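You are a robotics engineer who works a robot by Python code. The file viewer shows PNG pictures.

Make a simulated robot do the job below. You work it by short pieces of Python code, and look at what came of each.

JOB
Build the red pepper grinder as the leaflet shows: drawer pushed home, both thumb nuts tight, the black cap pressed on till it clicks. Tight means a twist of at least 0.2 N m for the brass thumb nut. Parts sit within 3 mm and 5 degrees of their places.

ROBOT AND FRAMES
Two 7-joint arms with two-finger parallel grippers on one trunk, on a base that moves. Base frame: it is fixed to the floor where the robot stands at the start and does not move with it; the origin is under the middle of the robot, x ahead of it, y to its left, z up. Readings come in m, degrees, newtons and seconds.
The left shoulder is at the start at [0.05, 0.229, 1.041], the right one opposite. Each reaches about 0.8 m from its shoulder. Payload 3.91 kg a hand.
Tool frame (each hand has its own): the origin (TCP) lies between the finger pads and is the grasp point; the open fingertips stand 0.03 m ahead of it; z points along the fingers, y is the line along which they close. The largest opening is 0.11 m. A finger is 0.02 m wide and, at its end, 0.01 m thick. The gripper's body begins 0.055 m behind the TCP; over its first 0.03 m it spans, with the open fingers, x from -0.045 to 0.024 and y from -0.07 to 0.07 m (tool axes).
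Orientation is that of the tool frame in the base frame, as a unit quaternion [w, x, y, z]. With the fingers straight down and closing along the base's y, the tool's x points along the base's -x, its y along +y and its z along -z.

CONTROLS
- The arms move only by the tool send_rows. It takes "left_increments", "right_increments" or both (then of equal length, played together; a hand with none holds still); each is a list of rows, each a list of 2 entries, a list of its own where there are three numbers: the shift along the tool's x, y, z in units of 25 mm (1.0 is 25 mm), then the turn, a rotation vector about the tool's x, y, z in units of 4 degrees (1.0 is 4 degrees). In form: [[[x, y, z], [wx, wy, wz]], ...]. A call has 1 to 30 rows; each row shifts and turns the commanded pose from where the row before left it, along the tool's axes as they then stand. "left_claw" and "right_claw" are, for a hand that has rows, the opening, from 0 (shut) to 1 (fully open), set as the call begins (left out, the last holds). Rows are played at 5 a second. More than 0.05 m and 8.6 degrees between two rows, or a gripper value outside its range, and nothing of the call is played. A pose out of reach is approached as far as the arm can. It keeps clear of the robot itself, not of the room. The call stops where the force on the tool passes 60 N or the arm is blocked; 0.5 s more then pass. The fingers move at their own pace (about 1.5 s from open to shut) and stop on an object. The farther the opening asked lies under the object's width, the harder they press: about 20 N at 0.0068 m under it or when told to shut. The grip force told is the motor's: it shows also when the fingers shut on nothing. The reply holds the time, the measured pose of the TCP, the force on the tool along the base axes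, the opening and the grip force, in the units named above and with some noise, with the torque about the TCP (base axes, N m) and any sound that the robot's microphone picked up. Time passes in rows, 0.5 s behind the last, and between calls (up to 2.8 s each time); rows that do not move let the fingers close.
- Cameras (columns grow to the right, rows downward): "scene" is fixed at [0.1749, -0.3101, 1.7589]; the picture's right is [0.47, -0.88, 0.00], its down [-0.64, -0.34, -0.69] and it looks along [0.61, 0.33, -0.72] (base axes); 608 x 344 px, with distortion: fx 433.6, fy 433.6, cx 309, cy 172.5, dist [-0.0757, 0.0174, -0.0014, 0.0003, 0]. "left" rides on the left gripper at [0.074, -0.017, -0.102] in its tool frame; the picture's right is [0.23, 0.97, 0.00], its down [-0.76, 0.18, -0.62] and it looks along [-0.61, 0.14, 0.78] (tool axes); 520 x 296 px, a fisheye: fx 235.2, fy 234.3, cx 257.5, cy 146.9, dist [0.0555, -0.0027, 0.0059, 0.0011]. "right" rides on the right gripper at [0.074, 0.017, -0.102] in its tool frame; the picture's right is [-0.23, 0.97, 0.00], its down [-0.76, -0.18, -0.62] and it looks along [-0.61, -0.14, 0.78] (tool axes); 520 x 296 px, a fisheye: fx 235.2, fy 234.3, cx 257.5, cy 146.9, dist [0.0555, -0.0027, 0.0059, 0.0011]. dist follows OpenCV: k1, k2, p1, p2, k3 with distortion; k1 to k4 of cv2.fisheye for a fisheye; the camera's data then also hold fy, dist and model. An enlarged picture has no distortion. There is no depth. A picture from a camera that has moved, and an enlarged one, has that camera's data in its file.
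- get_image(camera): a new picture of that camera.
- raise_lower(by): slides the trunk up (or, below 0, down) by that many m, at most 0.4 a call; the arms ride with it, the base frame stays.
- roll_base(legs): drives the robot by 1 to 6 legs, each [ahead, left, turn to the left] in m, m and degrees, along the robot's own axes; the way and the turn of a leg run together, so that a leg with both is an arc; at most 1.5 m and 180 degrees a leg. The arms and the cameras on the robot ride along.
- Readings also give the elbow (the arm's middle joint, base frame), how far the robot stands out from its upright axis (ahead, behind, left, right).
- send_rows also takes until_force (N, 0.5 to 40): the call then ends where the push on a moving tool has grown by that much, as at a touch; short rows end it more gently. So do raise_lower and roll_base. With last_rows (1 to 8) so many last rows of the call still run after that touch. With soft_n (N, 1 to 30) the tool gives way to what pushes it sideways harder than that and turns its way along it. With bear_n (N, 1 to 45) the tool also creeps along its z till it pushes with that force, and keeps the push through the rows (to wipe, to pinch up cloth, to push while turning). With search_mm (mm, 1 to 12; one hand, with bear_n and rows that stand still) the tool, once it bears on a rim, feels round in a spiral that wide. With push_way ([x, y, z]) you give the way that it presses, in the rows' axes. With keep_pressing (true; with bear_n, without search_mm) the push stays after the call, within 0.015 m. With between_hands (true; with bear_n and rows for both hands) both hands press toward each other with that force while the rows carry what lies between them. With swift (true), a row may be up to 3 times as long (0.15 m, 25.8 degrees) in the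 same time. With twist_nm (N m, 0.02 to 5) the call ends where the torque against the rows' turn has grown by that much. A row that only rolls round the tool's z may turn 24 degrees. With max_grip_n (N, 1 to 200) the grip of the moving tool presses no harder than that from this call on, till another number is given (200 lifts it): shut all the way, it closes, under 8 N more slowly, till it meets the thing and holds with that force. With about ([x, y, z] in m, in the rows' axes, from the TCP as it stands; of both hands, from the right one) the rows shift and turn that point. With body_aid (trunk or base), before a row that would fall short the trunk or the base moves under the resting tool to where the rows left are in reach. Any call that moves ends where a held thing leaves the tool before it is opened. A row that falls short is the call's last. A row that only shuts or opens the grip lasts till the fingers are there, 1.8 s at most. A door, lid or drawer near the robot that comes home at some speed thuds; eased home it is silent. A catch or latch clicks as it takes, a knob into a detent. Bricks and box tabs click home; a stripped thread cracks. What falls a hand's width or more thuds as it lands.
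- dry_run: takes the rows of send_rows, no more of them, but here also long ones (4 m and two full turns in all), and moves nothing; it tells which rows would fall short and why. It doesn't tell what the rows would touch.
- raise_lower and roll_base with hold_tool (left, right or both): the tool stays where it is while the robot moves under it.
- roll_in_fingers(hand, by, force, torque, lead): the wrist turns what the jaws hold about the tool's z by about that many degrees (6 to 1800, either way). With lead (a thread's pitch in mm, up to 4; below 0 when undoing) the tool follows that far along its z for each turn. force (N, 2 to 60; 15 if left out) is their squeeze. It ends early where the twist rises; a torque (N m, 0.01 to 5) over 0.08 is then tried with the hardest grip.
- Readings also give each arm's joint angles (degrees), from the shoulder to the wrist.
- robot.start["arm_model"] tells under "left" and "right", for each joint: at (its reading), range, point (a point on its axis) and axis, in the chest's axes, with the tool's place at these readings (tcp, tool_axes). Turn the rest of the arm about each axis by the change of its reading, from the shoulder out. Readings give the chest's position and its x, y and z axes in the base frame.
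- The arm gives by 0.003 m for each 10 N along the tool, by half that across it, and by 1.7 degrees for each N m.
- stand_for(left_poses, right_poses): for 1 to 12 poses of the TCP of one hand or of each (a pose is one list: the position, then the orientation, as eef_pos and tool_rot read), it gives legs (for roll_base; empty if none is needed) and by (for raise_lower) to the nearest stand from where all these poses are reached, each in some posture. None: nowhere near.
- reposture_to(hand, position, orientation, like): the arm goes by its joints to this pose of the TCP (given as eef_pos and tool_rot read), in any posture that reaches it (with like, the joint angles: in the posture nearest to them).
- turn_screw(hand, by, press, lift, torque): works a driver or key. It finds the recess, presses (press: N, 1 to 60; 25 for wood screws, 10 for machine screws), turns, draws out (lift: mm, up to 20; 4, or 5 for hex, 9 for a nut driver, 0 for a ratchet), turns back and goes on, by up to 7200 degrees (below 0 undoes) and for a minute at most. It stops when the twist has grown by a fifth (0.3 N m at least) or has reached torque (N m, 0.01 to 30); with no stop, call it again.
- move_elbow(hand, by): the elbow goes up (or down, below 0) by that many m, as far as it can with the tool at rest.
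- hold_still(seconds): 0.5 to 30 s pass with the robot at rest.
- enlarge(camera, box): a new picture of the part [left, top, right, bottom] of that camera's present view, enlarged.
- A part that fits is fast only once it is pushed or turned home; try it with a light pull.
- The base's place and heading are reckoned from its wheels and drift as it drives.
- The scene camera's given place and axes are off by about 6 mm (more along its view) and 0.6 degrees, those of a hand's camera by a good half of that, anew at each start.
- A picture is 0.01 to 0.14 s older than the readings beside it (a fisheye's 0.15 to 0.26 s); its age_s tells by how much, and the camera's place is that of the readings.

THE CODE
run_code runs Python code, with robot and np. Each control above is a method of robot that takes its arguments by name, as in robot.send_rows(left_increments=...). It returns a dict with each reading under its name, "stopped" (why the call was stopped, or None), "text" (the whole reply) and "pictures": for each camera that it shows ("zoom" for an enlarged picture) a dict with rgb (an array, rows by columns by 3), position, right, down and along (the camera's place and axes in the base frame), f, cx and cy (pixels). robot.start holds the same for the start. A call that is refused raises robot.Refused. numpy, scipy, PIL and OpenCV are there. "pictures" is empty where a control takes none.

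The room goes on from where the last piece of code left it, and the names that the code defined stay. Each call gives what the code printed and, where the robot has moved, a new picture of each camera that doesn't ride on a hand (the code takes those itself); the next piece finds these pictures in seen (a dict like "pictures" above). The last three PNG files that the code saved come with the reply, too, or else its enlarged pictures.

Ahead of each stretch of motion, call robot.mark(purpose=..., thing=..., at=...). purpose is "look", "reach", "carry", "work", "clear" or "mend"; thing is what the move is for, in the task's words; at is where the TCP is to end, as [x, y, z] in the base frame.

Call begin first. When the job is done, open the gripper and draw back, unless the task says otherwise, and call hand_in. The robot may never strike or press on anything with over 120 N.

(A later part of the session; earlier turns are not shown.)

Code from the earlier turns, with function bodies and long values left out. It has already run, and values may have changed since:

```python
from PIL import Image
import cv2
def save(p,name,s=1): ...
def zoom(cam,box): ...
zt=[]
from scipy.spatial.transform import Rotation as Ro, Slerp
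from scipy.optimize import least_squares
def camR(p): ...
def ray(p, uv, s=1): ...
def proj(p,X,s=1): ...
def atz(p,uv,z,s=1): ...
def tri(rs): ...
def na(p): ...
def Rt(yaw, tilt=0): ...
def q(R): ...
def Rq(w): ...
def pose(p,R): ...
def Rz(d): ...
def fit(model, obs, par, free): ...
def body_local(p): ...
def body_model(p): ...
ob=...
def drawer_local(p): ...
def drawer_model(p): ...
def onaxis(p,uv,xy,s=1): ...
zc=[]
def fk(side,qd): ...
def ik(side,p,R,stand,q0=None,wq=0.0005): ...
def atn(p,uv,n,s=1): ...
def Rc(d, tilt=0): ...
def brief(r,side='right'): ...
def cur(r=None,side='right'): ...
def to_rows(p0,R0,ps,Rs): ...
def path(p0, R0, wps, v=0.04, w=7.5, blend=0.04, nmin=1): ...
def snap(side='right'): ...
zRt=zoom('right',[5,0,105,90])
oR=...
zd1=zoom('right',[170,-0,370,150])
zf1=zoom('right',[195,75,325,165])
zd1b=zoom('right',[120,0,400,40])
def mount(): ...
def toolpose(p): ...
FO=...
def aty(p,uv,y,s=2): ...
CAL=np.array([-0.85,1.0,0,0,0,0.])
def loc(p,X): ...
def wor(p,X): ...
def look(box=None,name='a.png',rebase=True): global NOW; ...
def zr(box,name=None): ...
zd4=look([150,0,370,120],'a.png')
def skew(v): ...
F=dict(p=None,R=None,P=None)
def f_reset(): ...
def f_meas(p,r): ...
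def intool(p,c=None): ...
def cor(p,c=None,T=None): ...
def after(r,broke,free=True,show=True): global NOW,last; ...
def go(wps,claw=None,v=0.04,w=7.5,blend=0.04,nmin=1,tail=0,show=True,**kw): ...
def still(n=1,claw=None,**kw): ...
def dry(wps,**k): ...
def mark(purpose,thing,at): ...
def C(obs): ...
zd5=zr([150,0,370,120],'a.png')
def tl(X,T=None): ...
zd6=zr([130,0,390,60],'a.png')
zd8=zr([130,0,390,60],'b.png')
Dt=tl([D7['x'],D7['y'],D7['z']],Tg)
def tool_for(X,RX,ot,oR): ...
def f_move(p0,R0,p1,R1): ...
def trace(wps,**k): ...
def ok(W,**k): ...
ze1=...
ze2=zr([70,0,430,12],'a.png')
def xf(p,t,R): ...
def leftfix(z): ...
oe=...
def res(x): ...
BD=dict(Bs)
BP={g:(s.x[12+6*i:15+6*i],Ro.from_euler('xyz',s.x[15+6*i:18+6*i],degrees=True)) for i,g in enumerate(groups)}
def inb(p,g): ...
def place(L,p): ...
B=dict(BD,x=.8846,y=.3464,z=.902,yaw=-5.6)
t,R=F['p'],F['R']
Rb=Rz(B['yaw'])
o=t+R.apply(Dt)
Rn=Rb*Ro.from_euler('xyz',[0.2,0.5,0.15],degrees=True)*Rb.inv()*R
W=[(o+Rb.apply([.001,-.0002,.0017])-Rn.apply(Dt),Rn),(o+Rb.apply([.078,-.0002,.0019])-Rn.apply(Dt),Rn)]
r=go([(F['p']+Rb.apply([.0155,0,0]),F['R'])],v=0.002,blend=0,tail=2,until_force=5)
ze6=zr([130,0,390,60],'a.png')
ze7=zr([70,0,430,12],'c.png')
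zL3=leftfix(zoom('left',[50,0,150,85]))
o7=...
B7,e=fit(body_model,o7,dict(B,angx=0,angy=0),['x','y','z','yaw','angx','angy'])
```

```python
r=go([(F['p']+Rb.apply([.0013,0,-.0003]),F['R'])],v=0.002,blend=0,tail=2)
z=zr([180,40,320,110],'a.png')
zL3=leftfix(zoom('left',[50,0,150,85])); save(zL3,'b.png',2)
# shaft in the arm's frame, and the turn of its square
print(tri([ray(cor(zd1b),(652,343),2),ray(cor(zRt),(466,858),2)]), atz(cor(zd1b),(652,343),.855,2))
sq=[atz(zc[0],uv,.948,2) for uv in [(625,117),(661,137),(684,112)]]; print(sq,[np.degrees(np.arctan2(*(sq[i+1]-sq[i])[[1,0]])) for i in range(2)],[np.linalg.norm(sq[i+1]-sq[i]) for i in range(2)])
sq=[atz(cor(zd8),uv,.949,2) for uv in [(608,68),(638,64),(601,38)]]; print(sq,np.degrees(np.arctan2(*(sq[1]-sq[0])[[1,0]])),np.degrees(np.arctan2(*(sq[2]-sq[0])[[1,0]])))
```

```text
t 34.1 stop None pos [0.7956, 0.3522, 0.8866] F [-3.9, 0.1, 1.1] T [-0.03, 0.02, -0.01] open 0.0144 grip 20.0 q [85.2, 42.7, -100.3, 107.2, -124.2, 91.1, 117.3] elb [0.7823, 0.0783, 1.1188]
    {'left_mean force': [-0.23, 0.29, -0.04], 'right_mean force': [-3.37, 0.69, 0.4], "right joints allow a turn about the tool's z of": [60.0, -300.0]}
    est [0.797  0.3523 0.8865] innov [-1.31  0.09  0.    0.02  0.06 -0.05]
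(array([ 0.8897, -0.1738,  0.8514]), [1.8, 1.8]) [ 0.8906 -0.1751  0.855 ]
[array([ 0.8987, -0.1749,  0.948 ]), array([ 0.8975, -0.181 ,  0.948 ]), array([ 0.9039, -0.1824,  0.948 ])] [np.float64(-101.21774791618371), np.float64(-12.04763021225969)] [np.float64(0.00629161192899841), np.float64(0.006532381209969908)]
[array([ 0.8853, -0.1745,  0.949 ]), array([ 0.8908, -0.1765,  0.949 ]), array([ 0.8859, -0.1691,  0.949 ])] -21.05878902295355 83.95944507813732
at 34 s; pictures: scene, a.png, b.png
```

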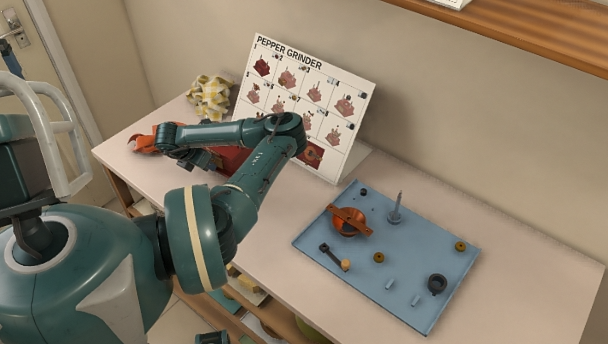

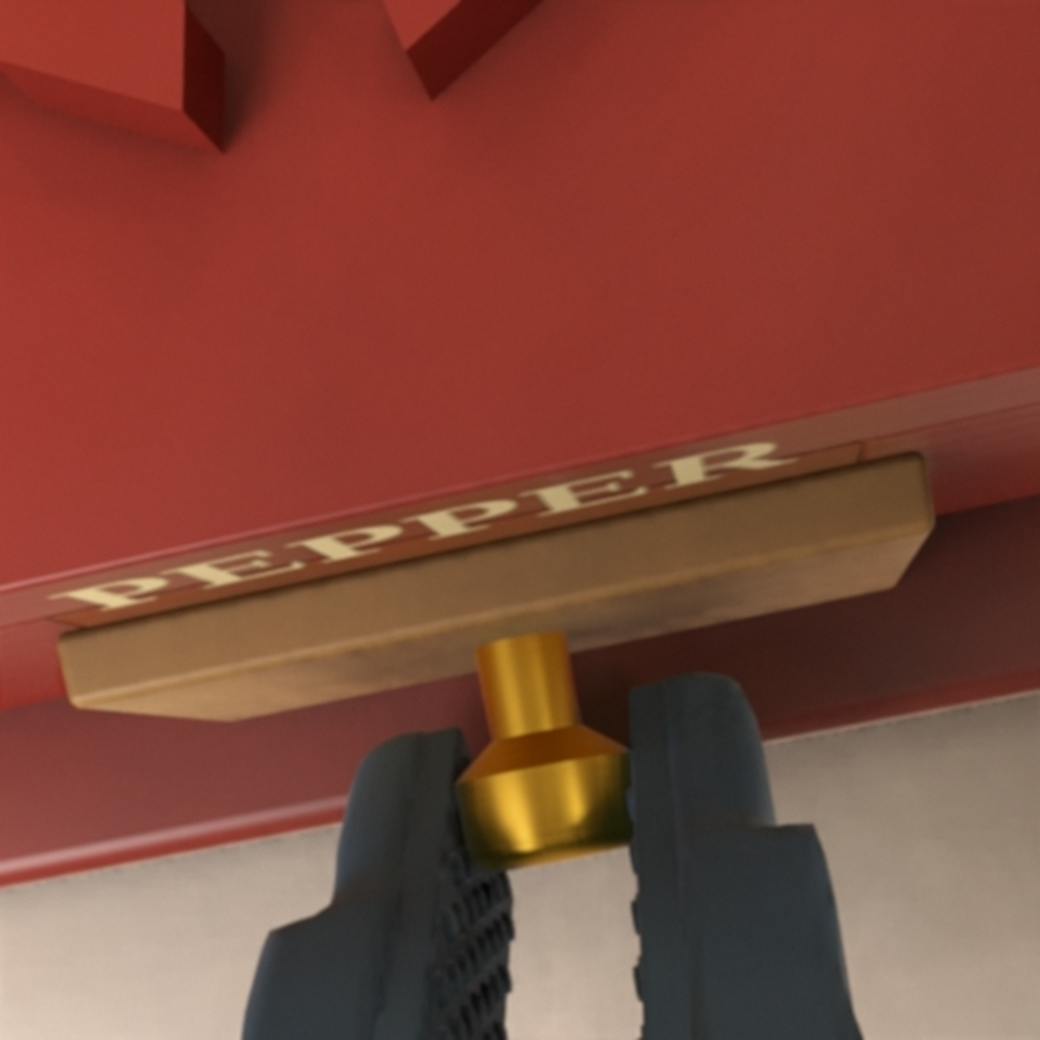

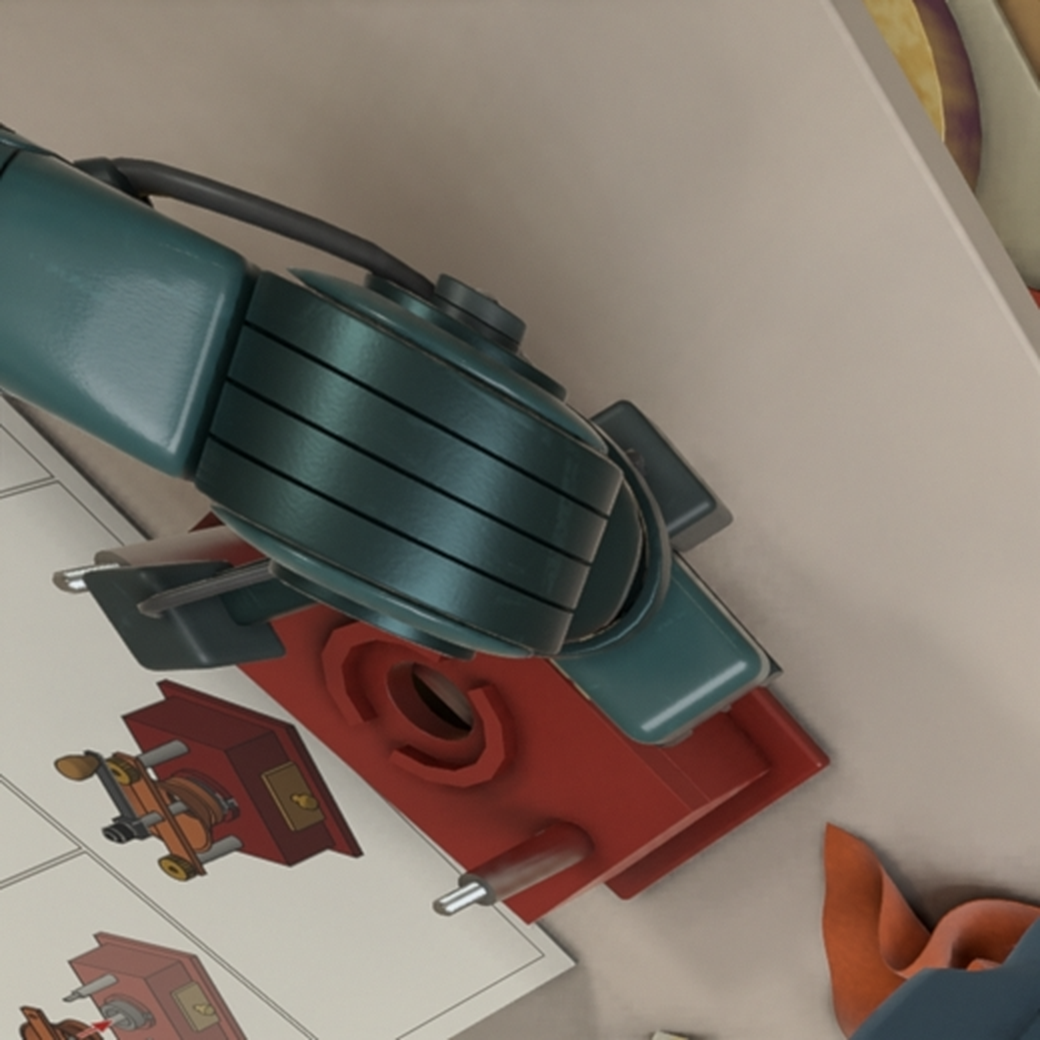

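```python
B=dict(BD,x=.8835,y=.3466,z=.9025,yaw=-5.6)
t,R=F['p'],F['R']
mark('clear','drawer',t+Rb.apply([-.02,0,.03]))
r=still(1,claw=0.3)
SH=np.array([.889,-.174,.841])
W=[(t+Rb.apply([-.018,0,.035]),R),([.785,.25,1.0],Rc(2,20)),([.85,-.02,1.03],Rc(22,5)),(SH+[0,0,.168],Rc(34,0))]
mark('reach','shaft',SH+[0,0,.094])
if ok(W,blend=.025):
    r=go(W,blend=.025,tail=2)
    zh1=zr([170,20,340,130],'a.png'); zh1w=zr([100,40,420,160],'b.png')
```

```text
t 35.4 stop None pos [0.7984, 0.3553, 0.8862] F [-0.1, 0.9, 0.5] T [0.01, -0.02, 0.0] open 0.0334 grip 0.1 q [85.1, 42.6, -100.3, 106.7, -124.3, 90.9, 117.0] elb [0.7823, 0.0783, 1.1188]
    {'left_mean force': [-0.07, 0.3, 0.12], 'right_mean force': [-0.65, 0.42, 0.21], "right joints allow a turn about the tool's z of": [60.0, -300.0]}
    est [0.7975 0.3531 0.8862] innov [ 1.05  1.59 -0.65 -0.02  0.11 -0.04]
18 every row is in reach
t 39.5 stop None pos [0.8865, -0.1739, 1.0089] F [0.2, 0.3, 0.1] T [-0.02, -0.01, 0.02] open 0.0334 grip 0.1 q [89.7, 114.8, -79.0, 86.5, -90.7, 101.0, -17.7] elb [0.5963, -0.2374, 1.1441]
    {'left_mean force': [-0.06, -0.28, 0.17], 'right_mean force': [0.17, 0.11, -0.4], "right joints allow a turn about the tool's z of": [190.0, -150.0]}
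    est [ 0.8861 -0.1746  1.0086] innov [-3.01 -0.6  -0.47 -0.29  0.18 -0.24]
at 40 s; pictures: scene, a.png, b.png
```

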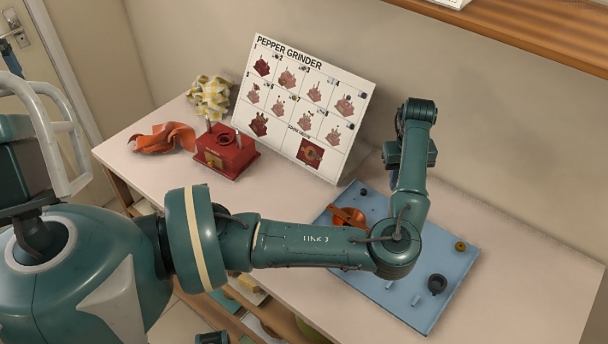

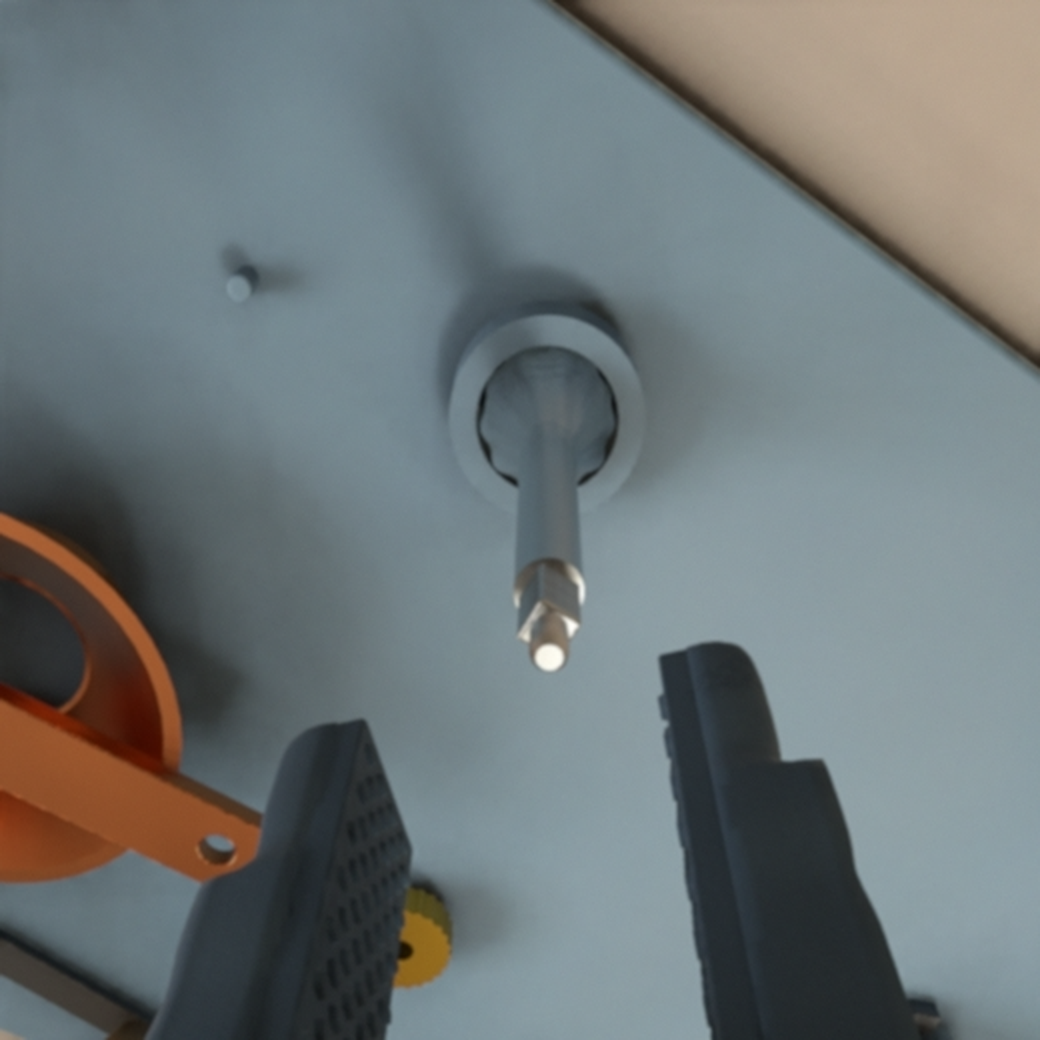

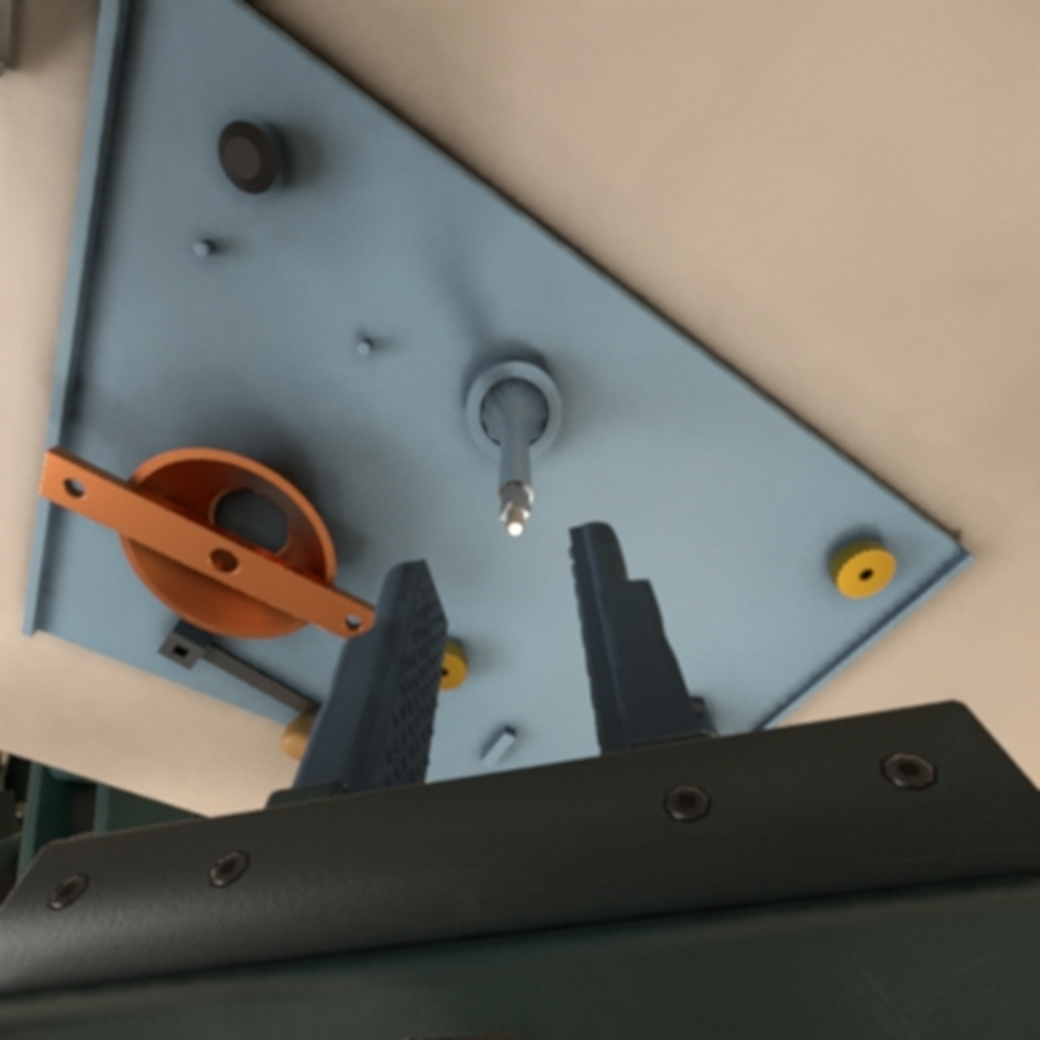

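```python
OB=[]
def add(p,**k):
    for n,uv in k.items(): OB.append((p,n,np.array(uv,float)))
add(zh1w,cap=(243,157),peg1=(203,248),peg2=(363,347),hL=(75,487),hC=(225,560),hR=(353,623),crank=(181,651),nutB=(866,574))
add(zh1,holder=(548,419),tip=(549,657),peg2=(238,288),hR=(216,849))
add(zt[0],cap=(591,101),peg1=(490,187),peg2=(688,303),holder=(919,387),hL=(250,288),hC=(438,409),hR=(633,538))
add(zc[0],tip=(663,78))
add(zt[1],nutA=(138,469),nutB=(1072,352)); add(zt[2],crank=(254,185)); add(zc[1],ring=(615,291))
add(zd1b,nutA=(257,536),nutB=(764,923),hR=(265,253),crank=(23,155),holder=(652,343),peg2=(599,130))
add(zd8,hC=(210,98),crank=(15,240),nutB=(774,881))
add(zd5,nutB=(931,812),ring=(122,961)); add(zd4,nutA=(32,311),nutB=(879,868))
add(zRt,crank=(640,722),nutA=(402,648),nutB=(121,691),hC=(566,825),hR=(462,758),hL=(656,888),cap=(629,980),tip=(303,887))
for o in (ob,oR,oe,o7):
    for p,s,n,uv in o:
        if n in ('FL','FR','BL','OTL','OTR','SL','gflb','gfrb','gfli','gfri','C'):
            src={id(oe):ze2,id(o7):ze7}.get(id(o),p)
            if o is oe and p['f']!=ze2['f']: src=ze1
            OB.append((src,n,np.array(uv,float)))
def BA():
    names=sorted({n for _,n,_ in OB}); mains=[]
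    for p,_,_ in OB:
        if 'main' in p and not any(p['main'] is m for m in mains): mains.append(p['main'])
    X0=[tri([ray(cor(p) if 'main' in p else p,uv,2) for p,m,uv in OB if m==n])[0] for n in names]
    pics=[]; 
    for p,_,_ in OB:
        if not any(p is a for a in pics): pics.append(p)
    idx=[[ (names.index(n),uv) for a,n,uv in OB if a is p] for p in pics]
    def scn(p,s):
        R=Ro.from_rotvec(s[3:],degrees=True); o=xf(p,np.zeros(3),R); o['position']=p['position']+s[:3]/1000; return o
    def res(x):
        c=x[:6]; s=x[6:12]; fw,fo=x[12:14]; d=x[14:14+6*len(mains)].reshape(-1,6); X=x[14+6*len(mains):].reshape(-1,3)/1000; out=[]
        for p,ii in zip(pics,idx):
            if 'main' in p:
                k=[i for i,m in enumerate(mains) if m is p['main']][0]; t,R=p['main'].get('T') or toolpose(p)
                pp=cor(p,c,(t+d[k,:3]/1000,Ro.from_rotvec(d[k,3:],degrees=True)*R))
            else: pp=scn(p,s)
            out.append((proj(pp,X[[i for i,_ in ii]],2)-[u for _,u in ii]).ravel()/1.0)
        for p,o,sx,sy,uv in FO+[(zh1,.0332,1,-1,(365,719)),(zh1,.0332,-1,-1,(412,850)),(zh1,.0332,1,1,(658,655))]:
            out.append((proj(intool(p,c),[sx*fw/1000,sy*(o/2+fo/1000),.03],2)[0]-uv)/2)
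        out+=[c/[3,3,3,.3,.3,.3],s/[15,15,10,1,1,1],(d/[.8,.8,.8,.13,.13,.13]).ravel()]
        return np.concatenate(out)
    x0=np.r_[CAL,np.zeros(6),9.6,.3,np.zeros(6*len(mains)),np.ravel(X0)*1000]
    s=least_squares(res,x0,loss='soft_l1',f_scale=2,max_nfev=40)
    print('cal',s.x[:6],'scene',s.x[6:12],s.x[12:14],'rms',np.sqrt(np.mean(s.fun**2))); print(s.x[14:14+6*len(mains)].reshape(-1,6).round(2))
    cov=np.linalg.inv(s.jac.T@s.jac); print('cal sd',np.sqrt(np.diag(cov))[:6])
    X=dict(zip(names,s.x[14+6*len(mains):].reshape(-1,3)/1000))
    for k,v in X.items(): print(k,v)
    return s.x[:6],s.x[6:12],X
cal,SC,X=BA()
def scn(p):
    o=xf(p,np.zeros(3),Ro.from_rotvec(SC[3:],degrees=True)); o['position']=p['position']+SC[:3]/1000; return o
print(np.linalg.norm(X['hL']-X['hR']),np.linalg.norm(X['FL']-X['FR']))
print(mount())
```

```text
cal [ 0.6097  2.4656 -1.5581  0.394  -0.1853  0.198 ] scene [  7.4632  10.4089 -11.6973  -0.2843   0.1941   0.0308] [9.7296 0.6847] rms 0.946634622127239
[[-0.93  0.85  0.59  0.12  0.08 -0.08]
 [ 0.4   1.13  0.23 -0.05 -0.06  0.17]
 [ 0.66 -1.    0.89  0.03  0.02 -0.25]
 [-0.74 -1.52 -0.72  0.01  0.03  1.24]
 [ 0.16 -0.03 -0.45 -0.02 -0.01 -0.16]
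 [ 0.19 -0.21 -0.48  0.03 -0.05  0.02]
 [ 1.2   0.12  0.55 -0.01 -0.04  0.03]
 [-0.99  0.38 -0.48 -0.02  0.02 -0.03]]
cal sd [0.388  0.2835 0.5434 0.0927 0.0945 0.0828]
BL [0.9373 0.4111 0.9068]
C [0.8792 0.3455 0.9085]
FL [0.8364 0.4195 0.9087]
FR [0.8229 0.2815 0.9085]
OTL [0.8326 0.3804 0.8852]
OTR [0.8274 0.3213 0.8845]
SL [0.8857 0.4019 0.9597]
cap [ 0.933  -0.0684  0.8624]
crank [ 0.7215 -0.0555  0.8595]
gflb [0.8533 0.3552 0.9084]
gfli [0.8587 0.3535 0.9147]
gfrb [0.8516 0.3416 0.9088]
gfri [0.8566 0.3424 0.9159]
hC [ 0.8044 -0.0818  0.8901]
hL [ 0.8164 -0.027   0.8897]
hR [ 0.7923 -0.1364  0.8899]
holder [ 0.89   -0.1747  0.8577]
nutA [ 0.7566 -0.1846  0.861 ]
nutB [ 0.8804 -0.3514  0.8603]
peg1 [ 0.9022 -0.0547  0.8531]
peg2 [ 0.8907 -0.1135  0.8537]
ring [ 0.7533 -0.33    0.8671]
tip [ 0.8897 -0.1748  0.9597]
0.11203463772777454 0.1386595263933984
(array([ 0.0733,  0.0172, -0.1016]), Rotation.from_matrix(array([[-0.2275, -0.7617, -0.6067],
                            [ 0.9738, -0.1777, -0.142 ],
                            [ 0.0003, -0.6231,  0.7822]])), array([0.0009, 0.001 , 0.0009]))
at 40 s; pictures: none, as the robot has not moved
```

```python
zring=zoom('scene',[415,268,460,300]); save(zring,'a.png',2)
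zbody=zoom('scene',[185,135,265,185]); save(zbody,'b.png',2)
OB=[o for o in OB if o[1]!='ring']
cal,SC,X=BA()
print(np.linalg.norm(X['hL']-X['hR']),np.linalg.norm(X['FL']-X['FR']))
```

```text
cal [ 0.6832  2.3937 -1.6358  0.3431 -0.2088  0.2208] scene [  8.5414   8.6161 -10.5081  -0.2475   0.2723   0.088 ] [9.7298 0.6956] rms 0.6701032704455647
[[-0.79  0.36  0.41  0.18  0.09 -0.07]
 [ 0.46  0.82  0.01 -0.06 -0.05  0.2 ]
 [ 0.67 -1.19  0.71  0.01  0.02 -0.22]
 [-0.59 -0.13 -0.14 -0.    0.01 -0.01]
 [ 0.2  -0.31 -0.69 -0.04 -0.01 -0.11]
 [ 0.06 -0.29 -0.27 -0.02 -0.05  0.07]
 [ 0.99  0.21  0.55 -0.01 -0.04  0.04]
 [-1.14  0.36 -0.51 -0.03  0.02  0.01]]
cal sd [0.3886 0.2842 0.5412 0.0932 0.0943 0.0833]
BL [0.9371 0.4111 0.9068]
C [0.8791 0.3455 0.9084]
FL [0.8362 0.4195 0.9087]
FR [0.8228 0.2814 0.9084]
OTL [0.8324 0.3804 0.8852]
OTR [0.8273 0.3213 0.8844]
SL [0.8856 0.402  0.9596]
cap [ 0.9331 -0.0687  0.8621]
crank [ 0.7217 -0.0559  0.8592]
gflb [0.8532 0.3552 0.9084]
gfli [0.8587 0.3535 0.9146]
gfrb [0.8516 0.3416 0.9087]
gfri [0.8566 0.3424 0.9158]
hC [ 0.8045 -0.0823  0.8899]
hL [ 0.8166 -0.0274  0.8895]
hR [ 0.7925 -0.1369  0.8897]
holder [ 0.8901 -0.1751  0.8575]
nutA [ 0.7568 -0.1851  0.8609]
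nutB [ 0.8805 -0.3517  0.8603]
peg1 [ 0.9023 -0.0551  0.8528]
peg2 [ 0.8908 -0.114   0.8535]
tip [ 0.8899 -0.1753  0.9597]
0.11211442131785244 0.13875431246756886
at 40 s; pictures: a.png, b.png
```

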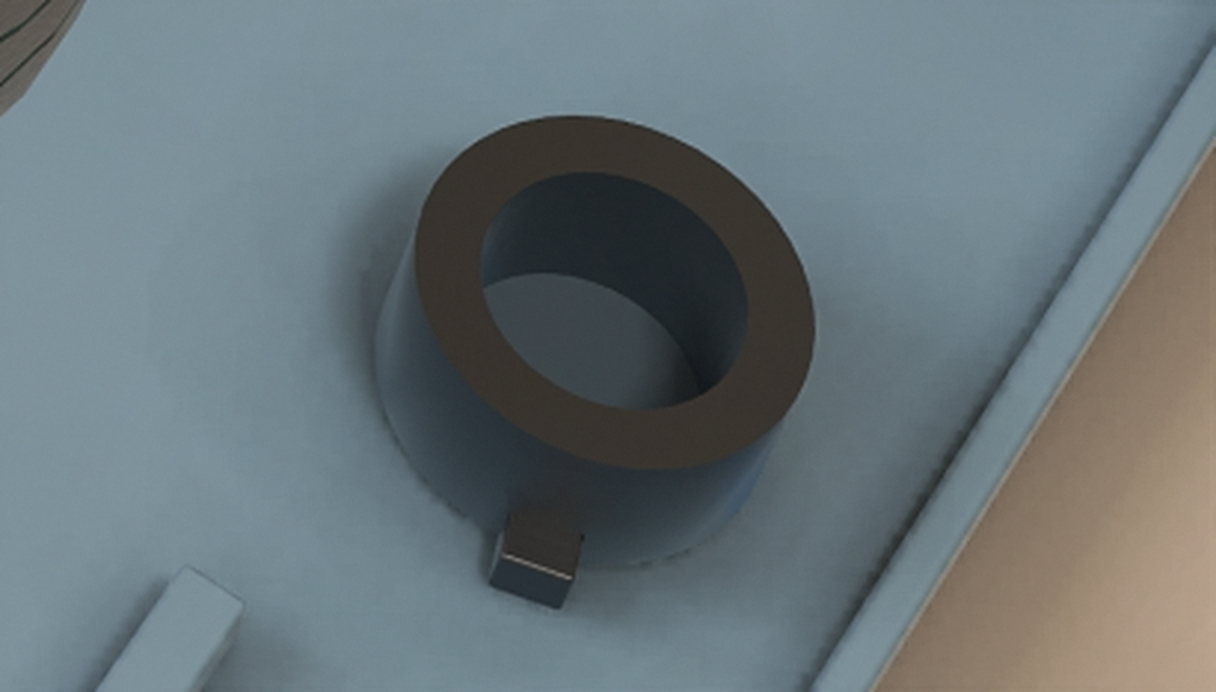

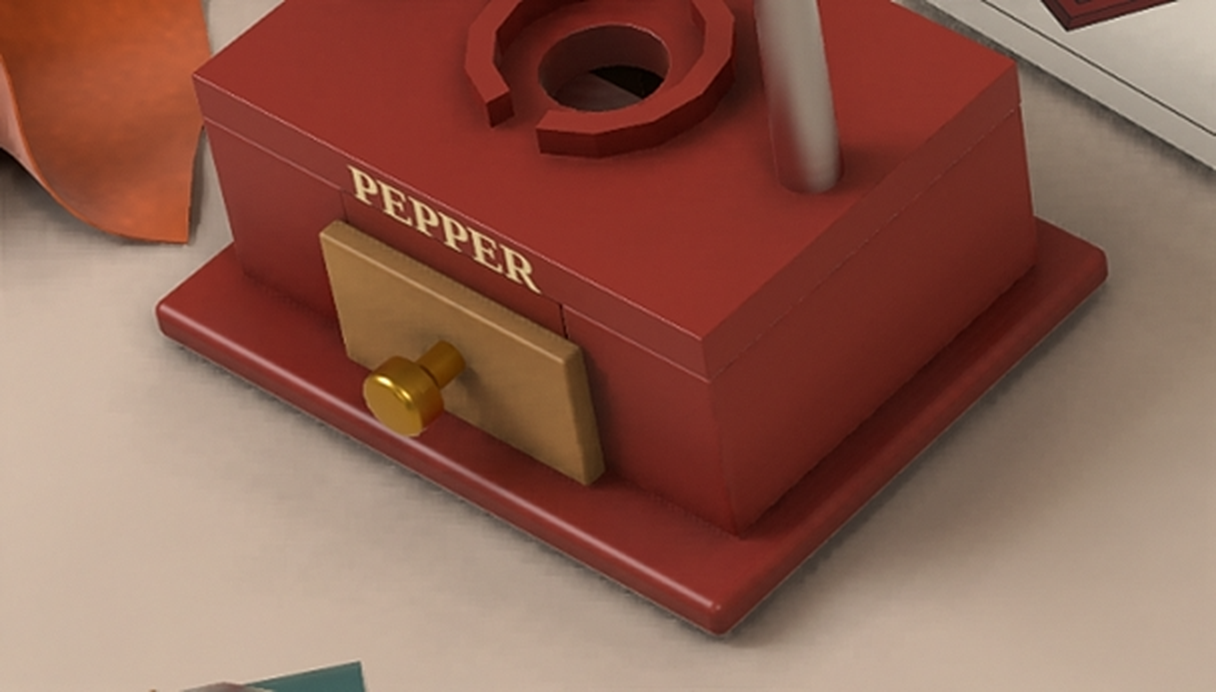

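```python
CAL=cal
print(ray(zd5,(122,961),2)[1],ray(zd6,(192,996),2)[1]); print(ray(zd5,(931,812),2)[1],ray(zd6,(855,871),2)[1])
for z_ in (.866,.872):
    Xr=atz(scn(zring),(615,291),z_,2); print(Xr,[proj(cor(p),Xr,2)[0] for p in (zd5,zd6,zd4,zd1,zf1)])
def draw(p,curves,name,s=2,col=(0,255,0)):
    im=np.array(Image.fromarray(np.asarray(p['rgb']).astype(np.uint8)).resize((p['rgb'].shape[1]*s,p['rgb'].shape[0]*s),Image.LANCZOS))
    for c in curves:
        for u in proj(p,c,s):
            if np.all(np.abs(u)<5000): cv2.circle(im,(int(round(u[0]*8)),int(round(u[1]*8))),8,col,-1,cv2.LINE_AA,3)
    Image.fromarray(im).save(name)
def circ(c,r,n=48,R=None):
    a=np.linspace(0,2*np.pi,n,endpoint=False); v=np.c_[r*np.cos(a),r*np.sin(a),0*a]; return np.array(c)+(v if R is None else R.apply(v))
cs=[circ(Xr,.0205),circ(Xr,.0137),circ(Xr-[0,0,.024],.0205)]
draw(scn(zring),cs,'a.png'); draw(cor(zd5),cs+[circ(X['nutB'],.0125)],'b.png')
```

```text
[-0.5182  0.003  -0.8553] [-0.5193 -0.0003 -0.8546]
[ 0.2766 -0.1574 -0.948 ] [ 0.2757 -0.1573 -0.9483]
[ 0.7541 -0.3307  0.866 ] [array([136.9843, 980.8962]), array([ 204.2837, 1009.4602]), array([283.2792, 976.3185]), array([260.9372, 905.8036]), array([172.1349, 745.4996])]
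[ 0.7502 -0.3305  0.872 ] [array([ 96.6731, 996.5765]), array([ 171.2013, 1022.3285]), array([256.8291, 987.5298]), array([236.8761, 913.85  ]), array([129.9207, 759.6167])]
at 40 s; pictures: a.png, b.png
```

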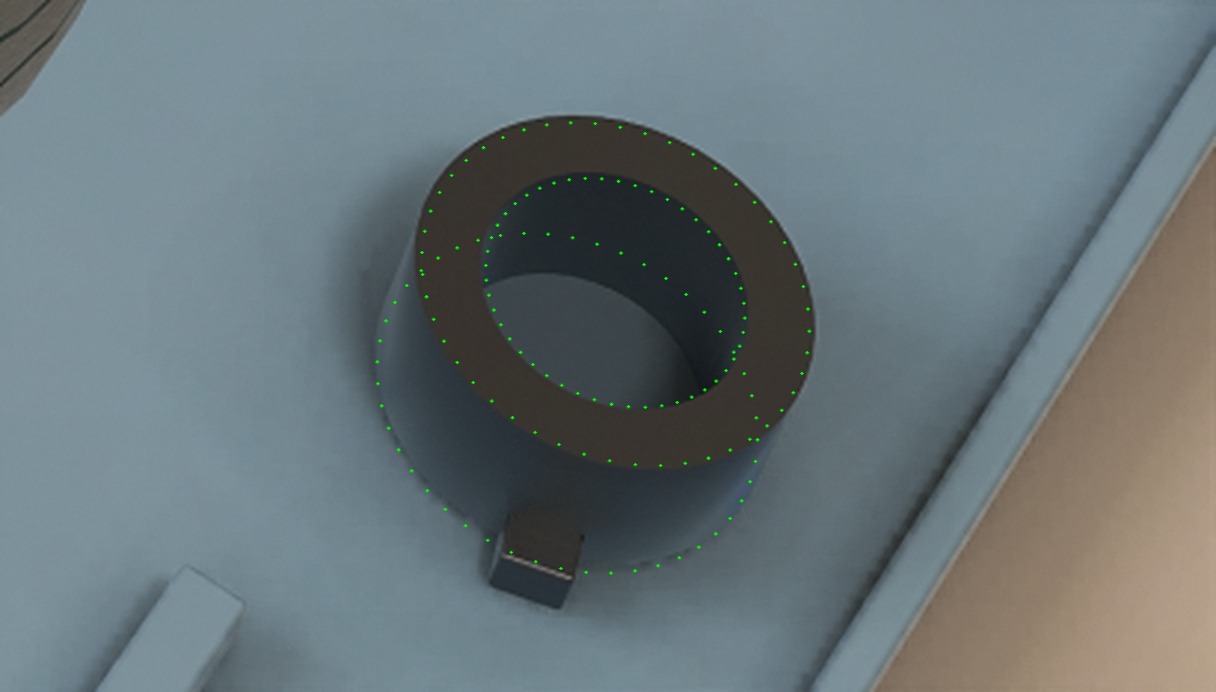

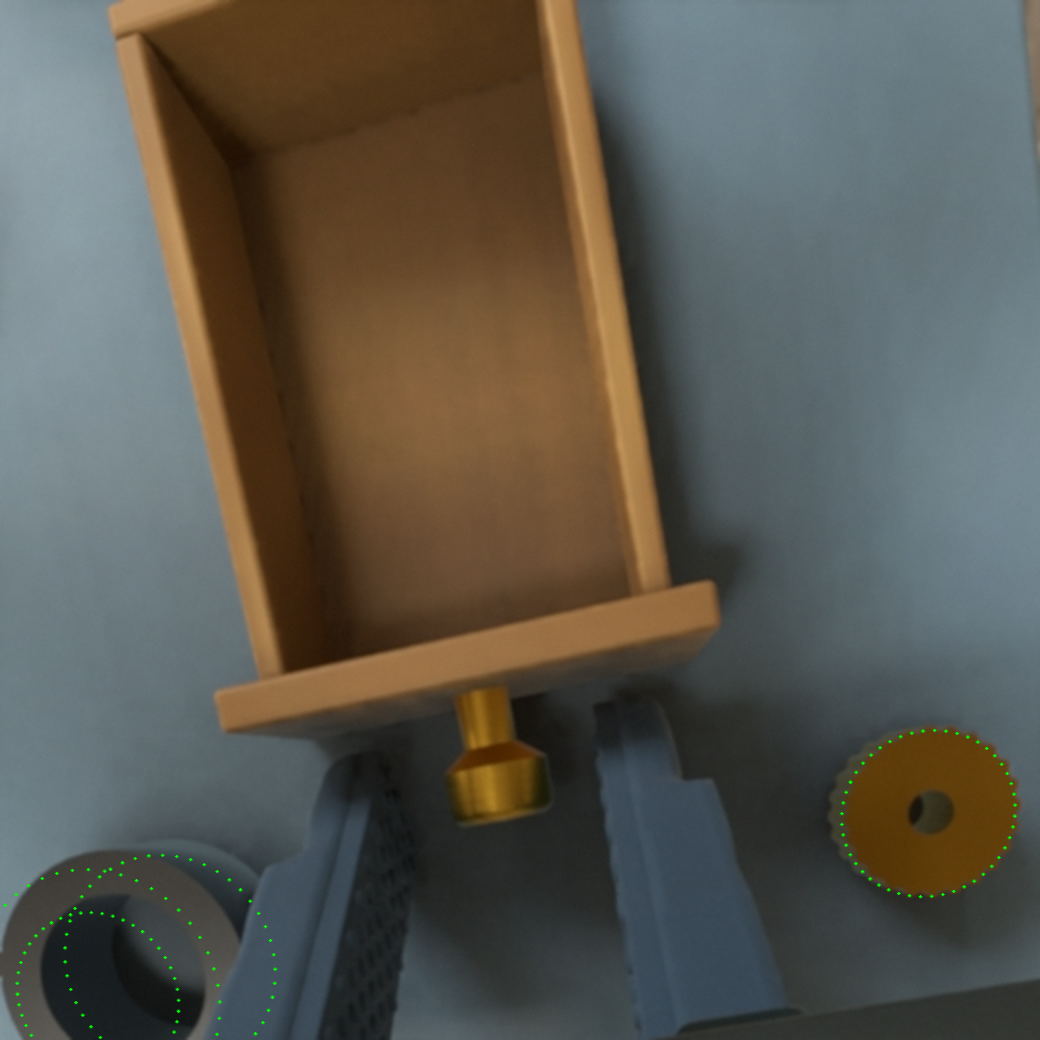

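```python
k=0.965
BD={a:(b*k if a not in ('x','y','z','yaw') else b) for a,b in BD.items()}
B=dict(BD,x=.8793,y=.3455,z=.9083,yaw=-5.55)
a=atz(cor(zh1),(549,657),.9597,2); b=atz(cor(zh1),(548,419),.8575,2); print(a,b)
sq=[atz(cor(zh1),uv,.950,2) for uv in [(517,634),(541,600),(580,625)]]; print(sq,[np.degrees(np.arctan2(*(sq[j]-sq[i])[[1,0]])) for i,j in ((0,1),(1,2),(0,2))])
G=np.array([a[0],a[1],.936]); Rg=Rc(34,0)
mark('reach','shaft',G)
r=go([(G+[0,0,.06],Rg),(G,Rg)],v=.02,blend=.005,tail=2)
zh2=zr([150,40,370,170],'a.png')
```

```text
[ 0.8909 -0.1757  0.9597] [ 0.8912 -0.176   0.8575]
[array([ 0.8882, -0.1721,  0.95  ]), array([ 0.8939, -0.1735,  0.95  ]), array([ 0.8924, -0.1797,  0.95  ])] [np.float64(-13.445757119010887), np.float64(-103.4258173432416), np.float64(-60.89545850954113)]
t 41.2 stop None pos [0.8903, -0.1759, 0.9391] F [-0.1, 0.9, 0.9] T [0.01, 0.03, 0.0] open 0.0334 grip 0.0 q [89.7, 115.2, -91.1, 86.5, -90.1, 88.9, -17.9] elb [0.5986, -0.2359, 1.132]
    {'left_mean force': [0.4, 0.0, 0.07], 'right_mean force': [0.08, 0.2, -0.4], "right joints allow a turn about the tool's z of": [190.0, -150.0]}
    est [ 0.8905 -0.1755  0.9377] innov [-0.73  0.32  2.93 -0.3   0.12 -0.29]
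at 41 s; pictures: scene, a.png
```

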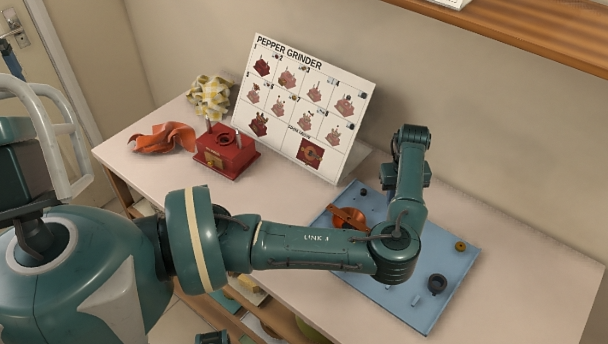

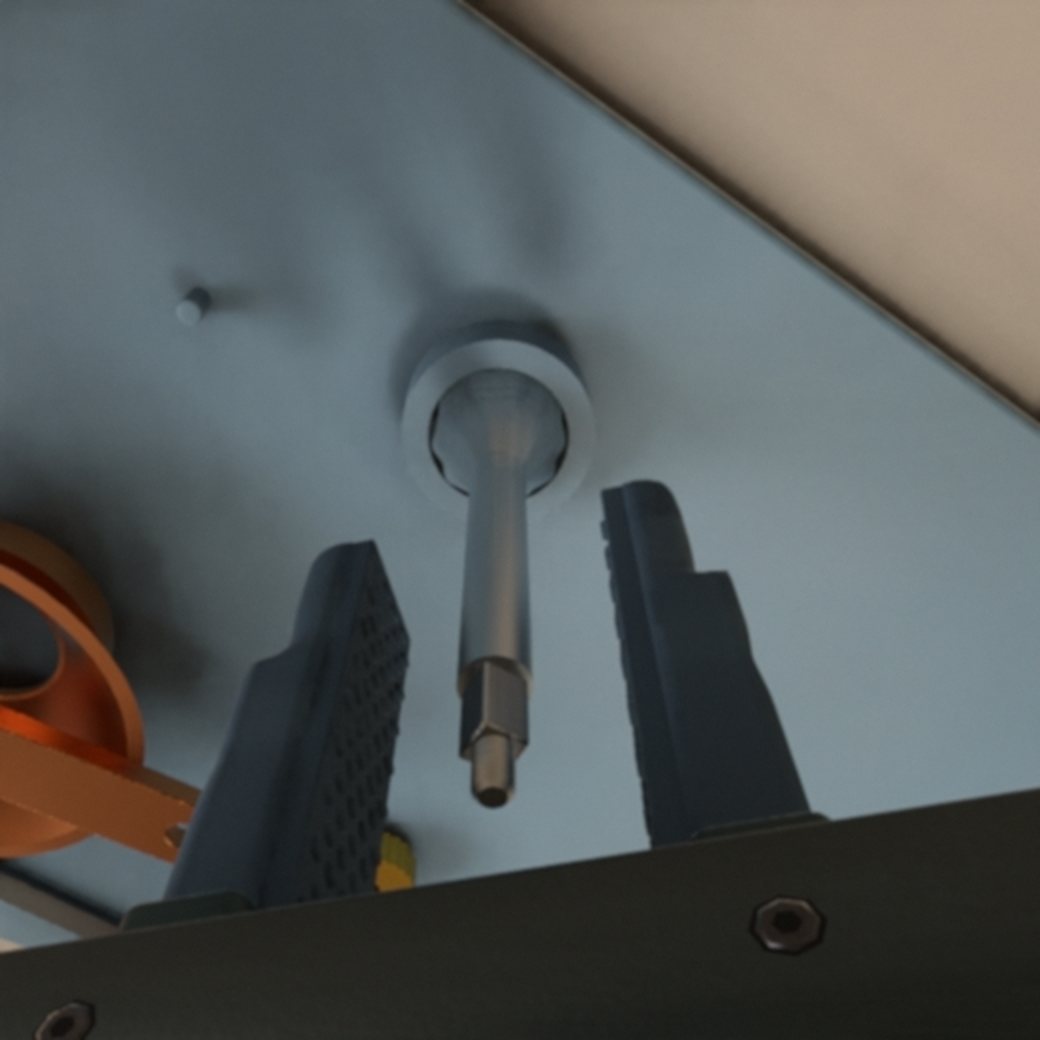

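```python
add(zh2,tip=(493,797),holder=(498,435),peg2=(188,313))
def pnp(obs,T,rot=True,sr=0.15):
    def res(d):
        TT=(T[0]+d[:3]/1000,Ro.from_rotvec(d[3:],degrees=True)*T[1])
        return np.r_[np.concatenate([proj(cor(p,None,TT),Xw,2)[0]-uv for p,Xw,uv in obs]),d[3:]/sr]
    s=least_squares(res,np.zeros(6)); print('pnp',s.x.round(2),'rms',np.sqrt(np.mean(s.fun**2)).round(2)); return (T[0]+s.x[:3]/1000,Ro.from_rotvec(s.x[3:],degrees=True)*T[1])
T1=pnp([(p,X[n],uv) for p,n,uv in OB if p is zh1],zh1['main']['T'])
T2=pnp([(p,X[n],uv) for p,n,uv in OB if p is zh2],zh2['main']['T'])
print(T2[0]-T1[0],G-zh1['main']['T'][0])
print(tl(X['tip'],T2)*1000,tl(X['holder'],T2)*1000)
```

```text
pnp [-0.73  0.47  0.63  0.13  0.06 -0.  ] rms 0.48
pnp [-0.97 -0.3  -0.01 -0.11 -0.01 -0.09] rms 0.52
[ 0.0041 -0.0017 -0.0715] [ 0.0048 -0.0011 -0.0726]
[  0.5834  -0.2035 -21.9783] [ 1.1648 -0.5258 80.2114]
at 41 s; pictures: none, as the robot has not moved
```

```python
r=still(1,claw=0.0)
zh3=zr([150,40,370,170],'a.png')
t,R=F['p'],F['R']
H=wor(B,[0,0,0]); Rg=Rc(41,0)
W=[(t+[0,0,.06],R),(t+[-.01,.06,.115],R),([.825,.25,1.045],Rc(40,0)),(H+[-.025,0,.13],Rg),(H+[-.001,-.0005,.092+.016],Rg)]
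mark('carry','shaft',H+[0,0,.08])
if ok(W,blend=.025):
    r=go(W,blend=.025,tail=2)
    zh4=zr([150,40,370,170],'b.png')
    zL4=leftfix(zoom('left',[40,10,125,95])); save(zL4,'c.png',2)
```

```text
t 42.0 stop None pos [0.8904, -0.1761, 0.9391] F [-0.8, -0.2, 0.5] T [0.0, -0.02, 0.01] open 0.0095 grip 19.7 q [89.8, 115.1, -91.2, 86.1, -89.6, 89.0, -18.3] elb [0.5986, -0.2359, 1.132]
    {'left_mean force': [-0.01, 0.14, 0.11], 'right_mean force': [-0.24, -0.01, -0.19], "right joints allow a turn about the tool's z of": [190.0, -150.0]}
    est [ 0.8902 -0.1758  0.9381] innov [-0.64 -0.64  1.11  0.28  0.31 -0.18]
19 every row is in reach
t 46.3 stop None pos [0.878, 0.3462, 1.0129] F [-0.4, -0.6, -1.4] T [-0.01, -0.02, 0.01] open 0.0095 grip 20.2 q [88.3, 44.7, -75.1, 76.5, -94.7, 103.0, 34.7] elb [0.7862, 0.0665, 1.1384]
    {'left_mean force': [-0.35, 0.17, 0.52], 'right_mean force': [0.38, 0.06, -1.24], "right joints allow a turn about the tool's z of": [140.0, -200.0]}
    est [0.8782 0.3459 1.0135] innov [-0.12  0.91 -2.99 -0.05 -0.26 -0.1 ]
at 46 s; pictures: scene, a.png, b.png, c.png
```

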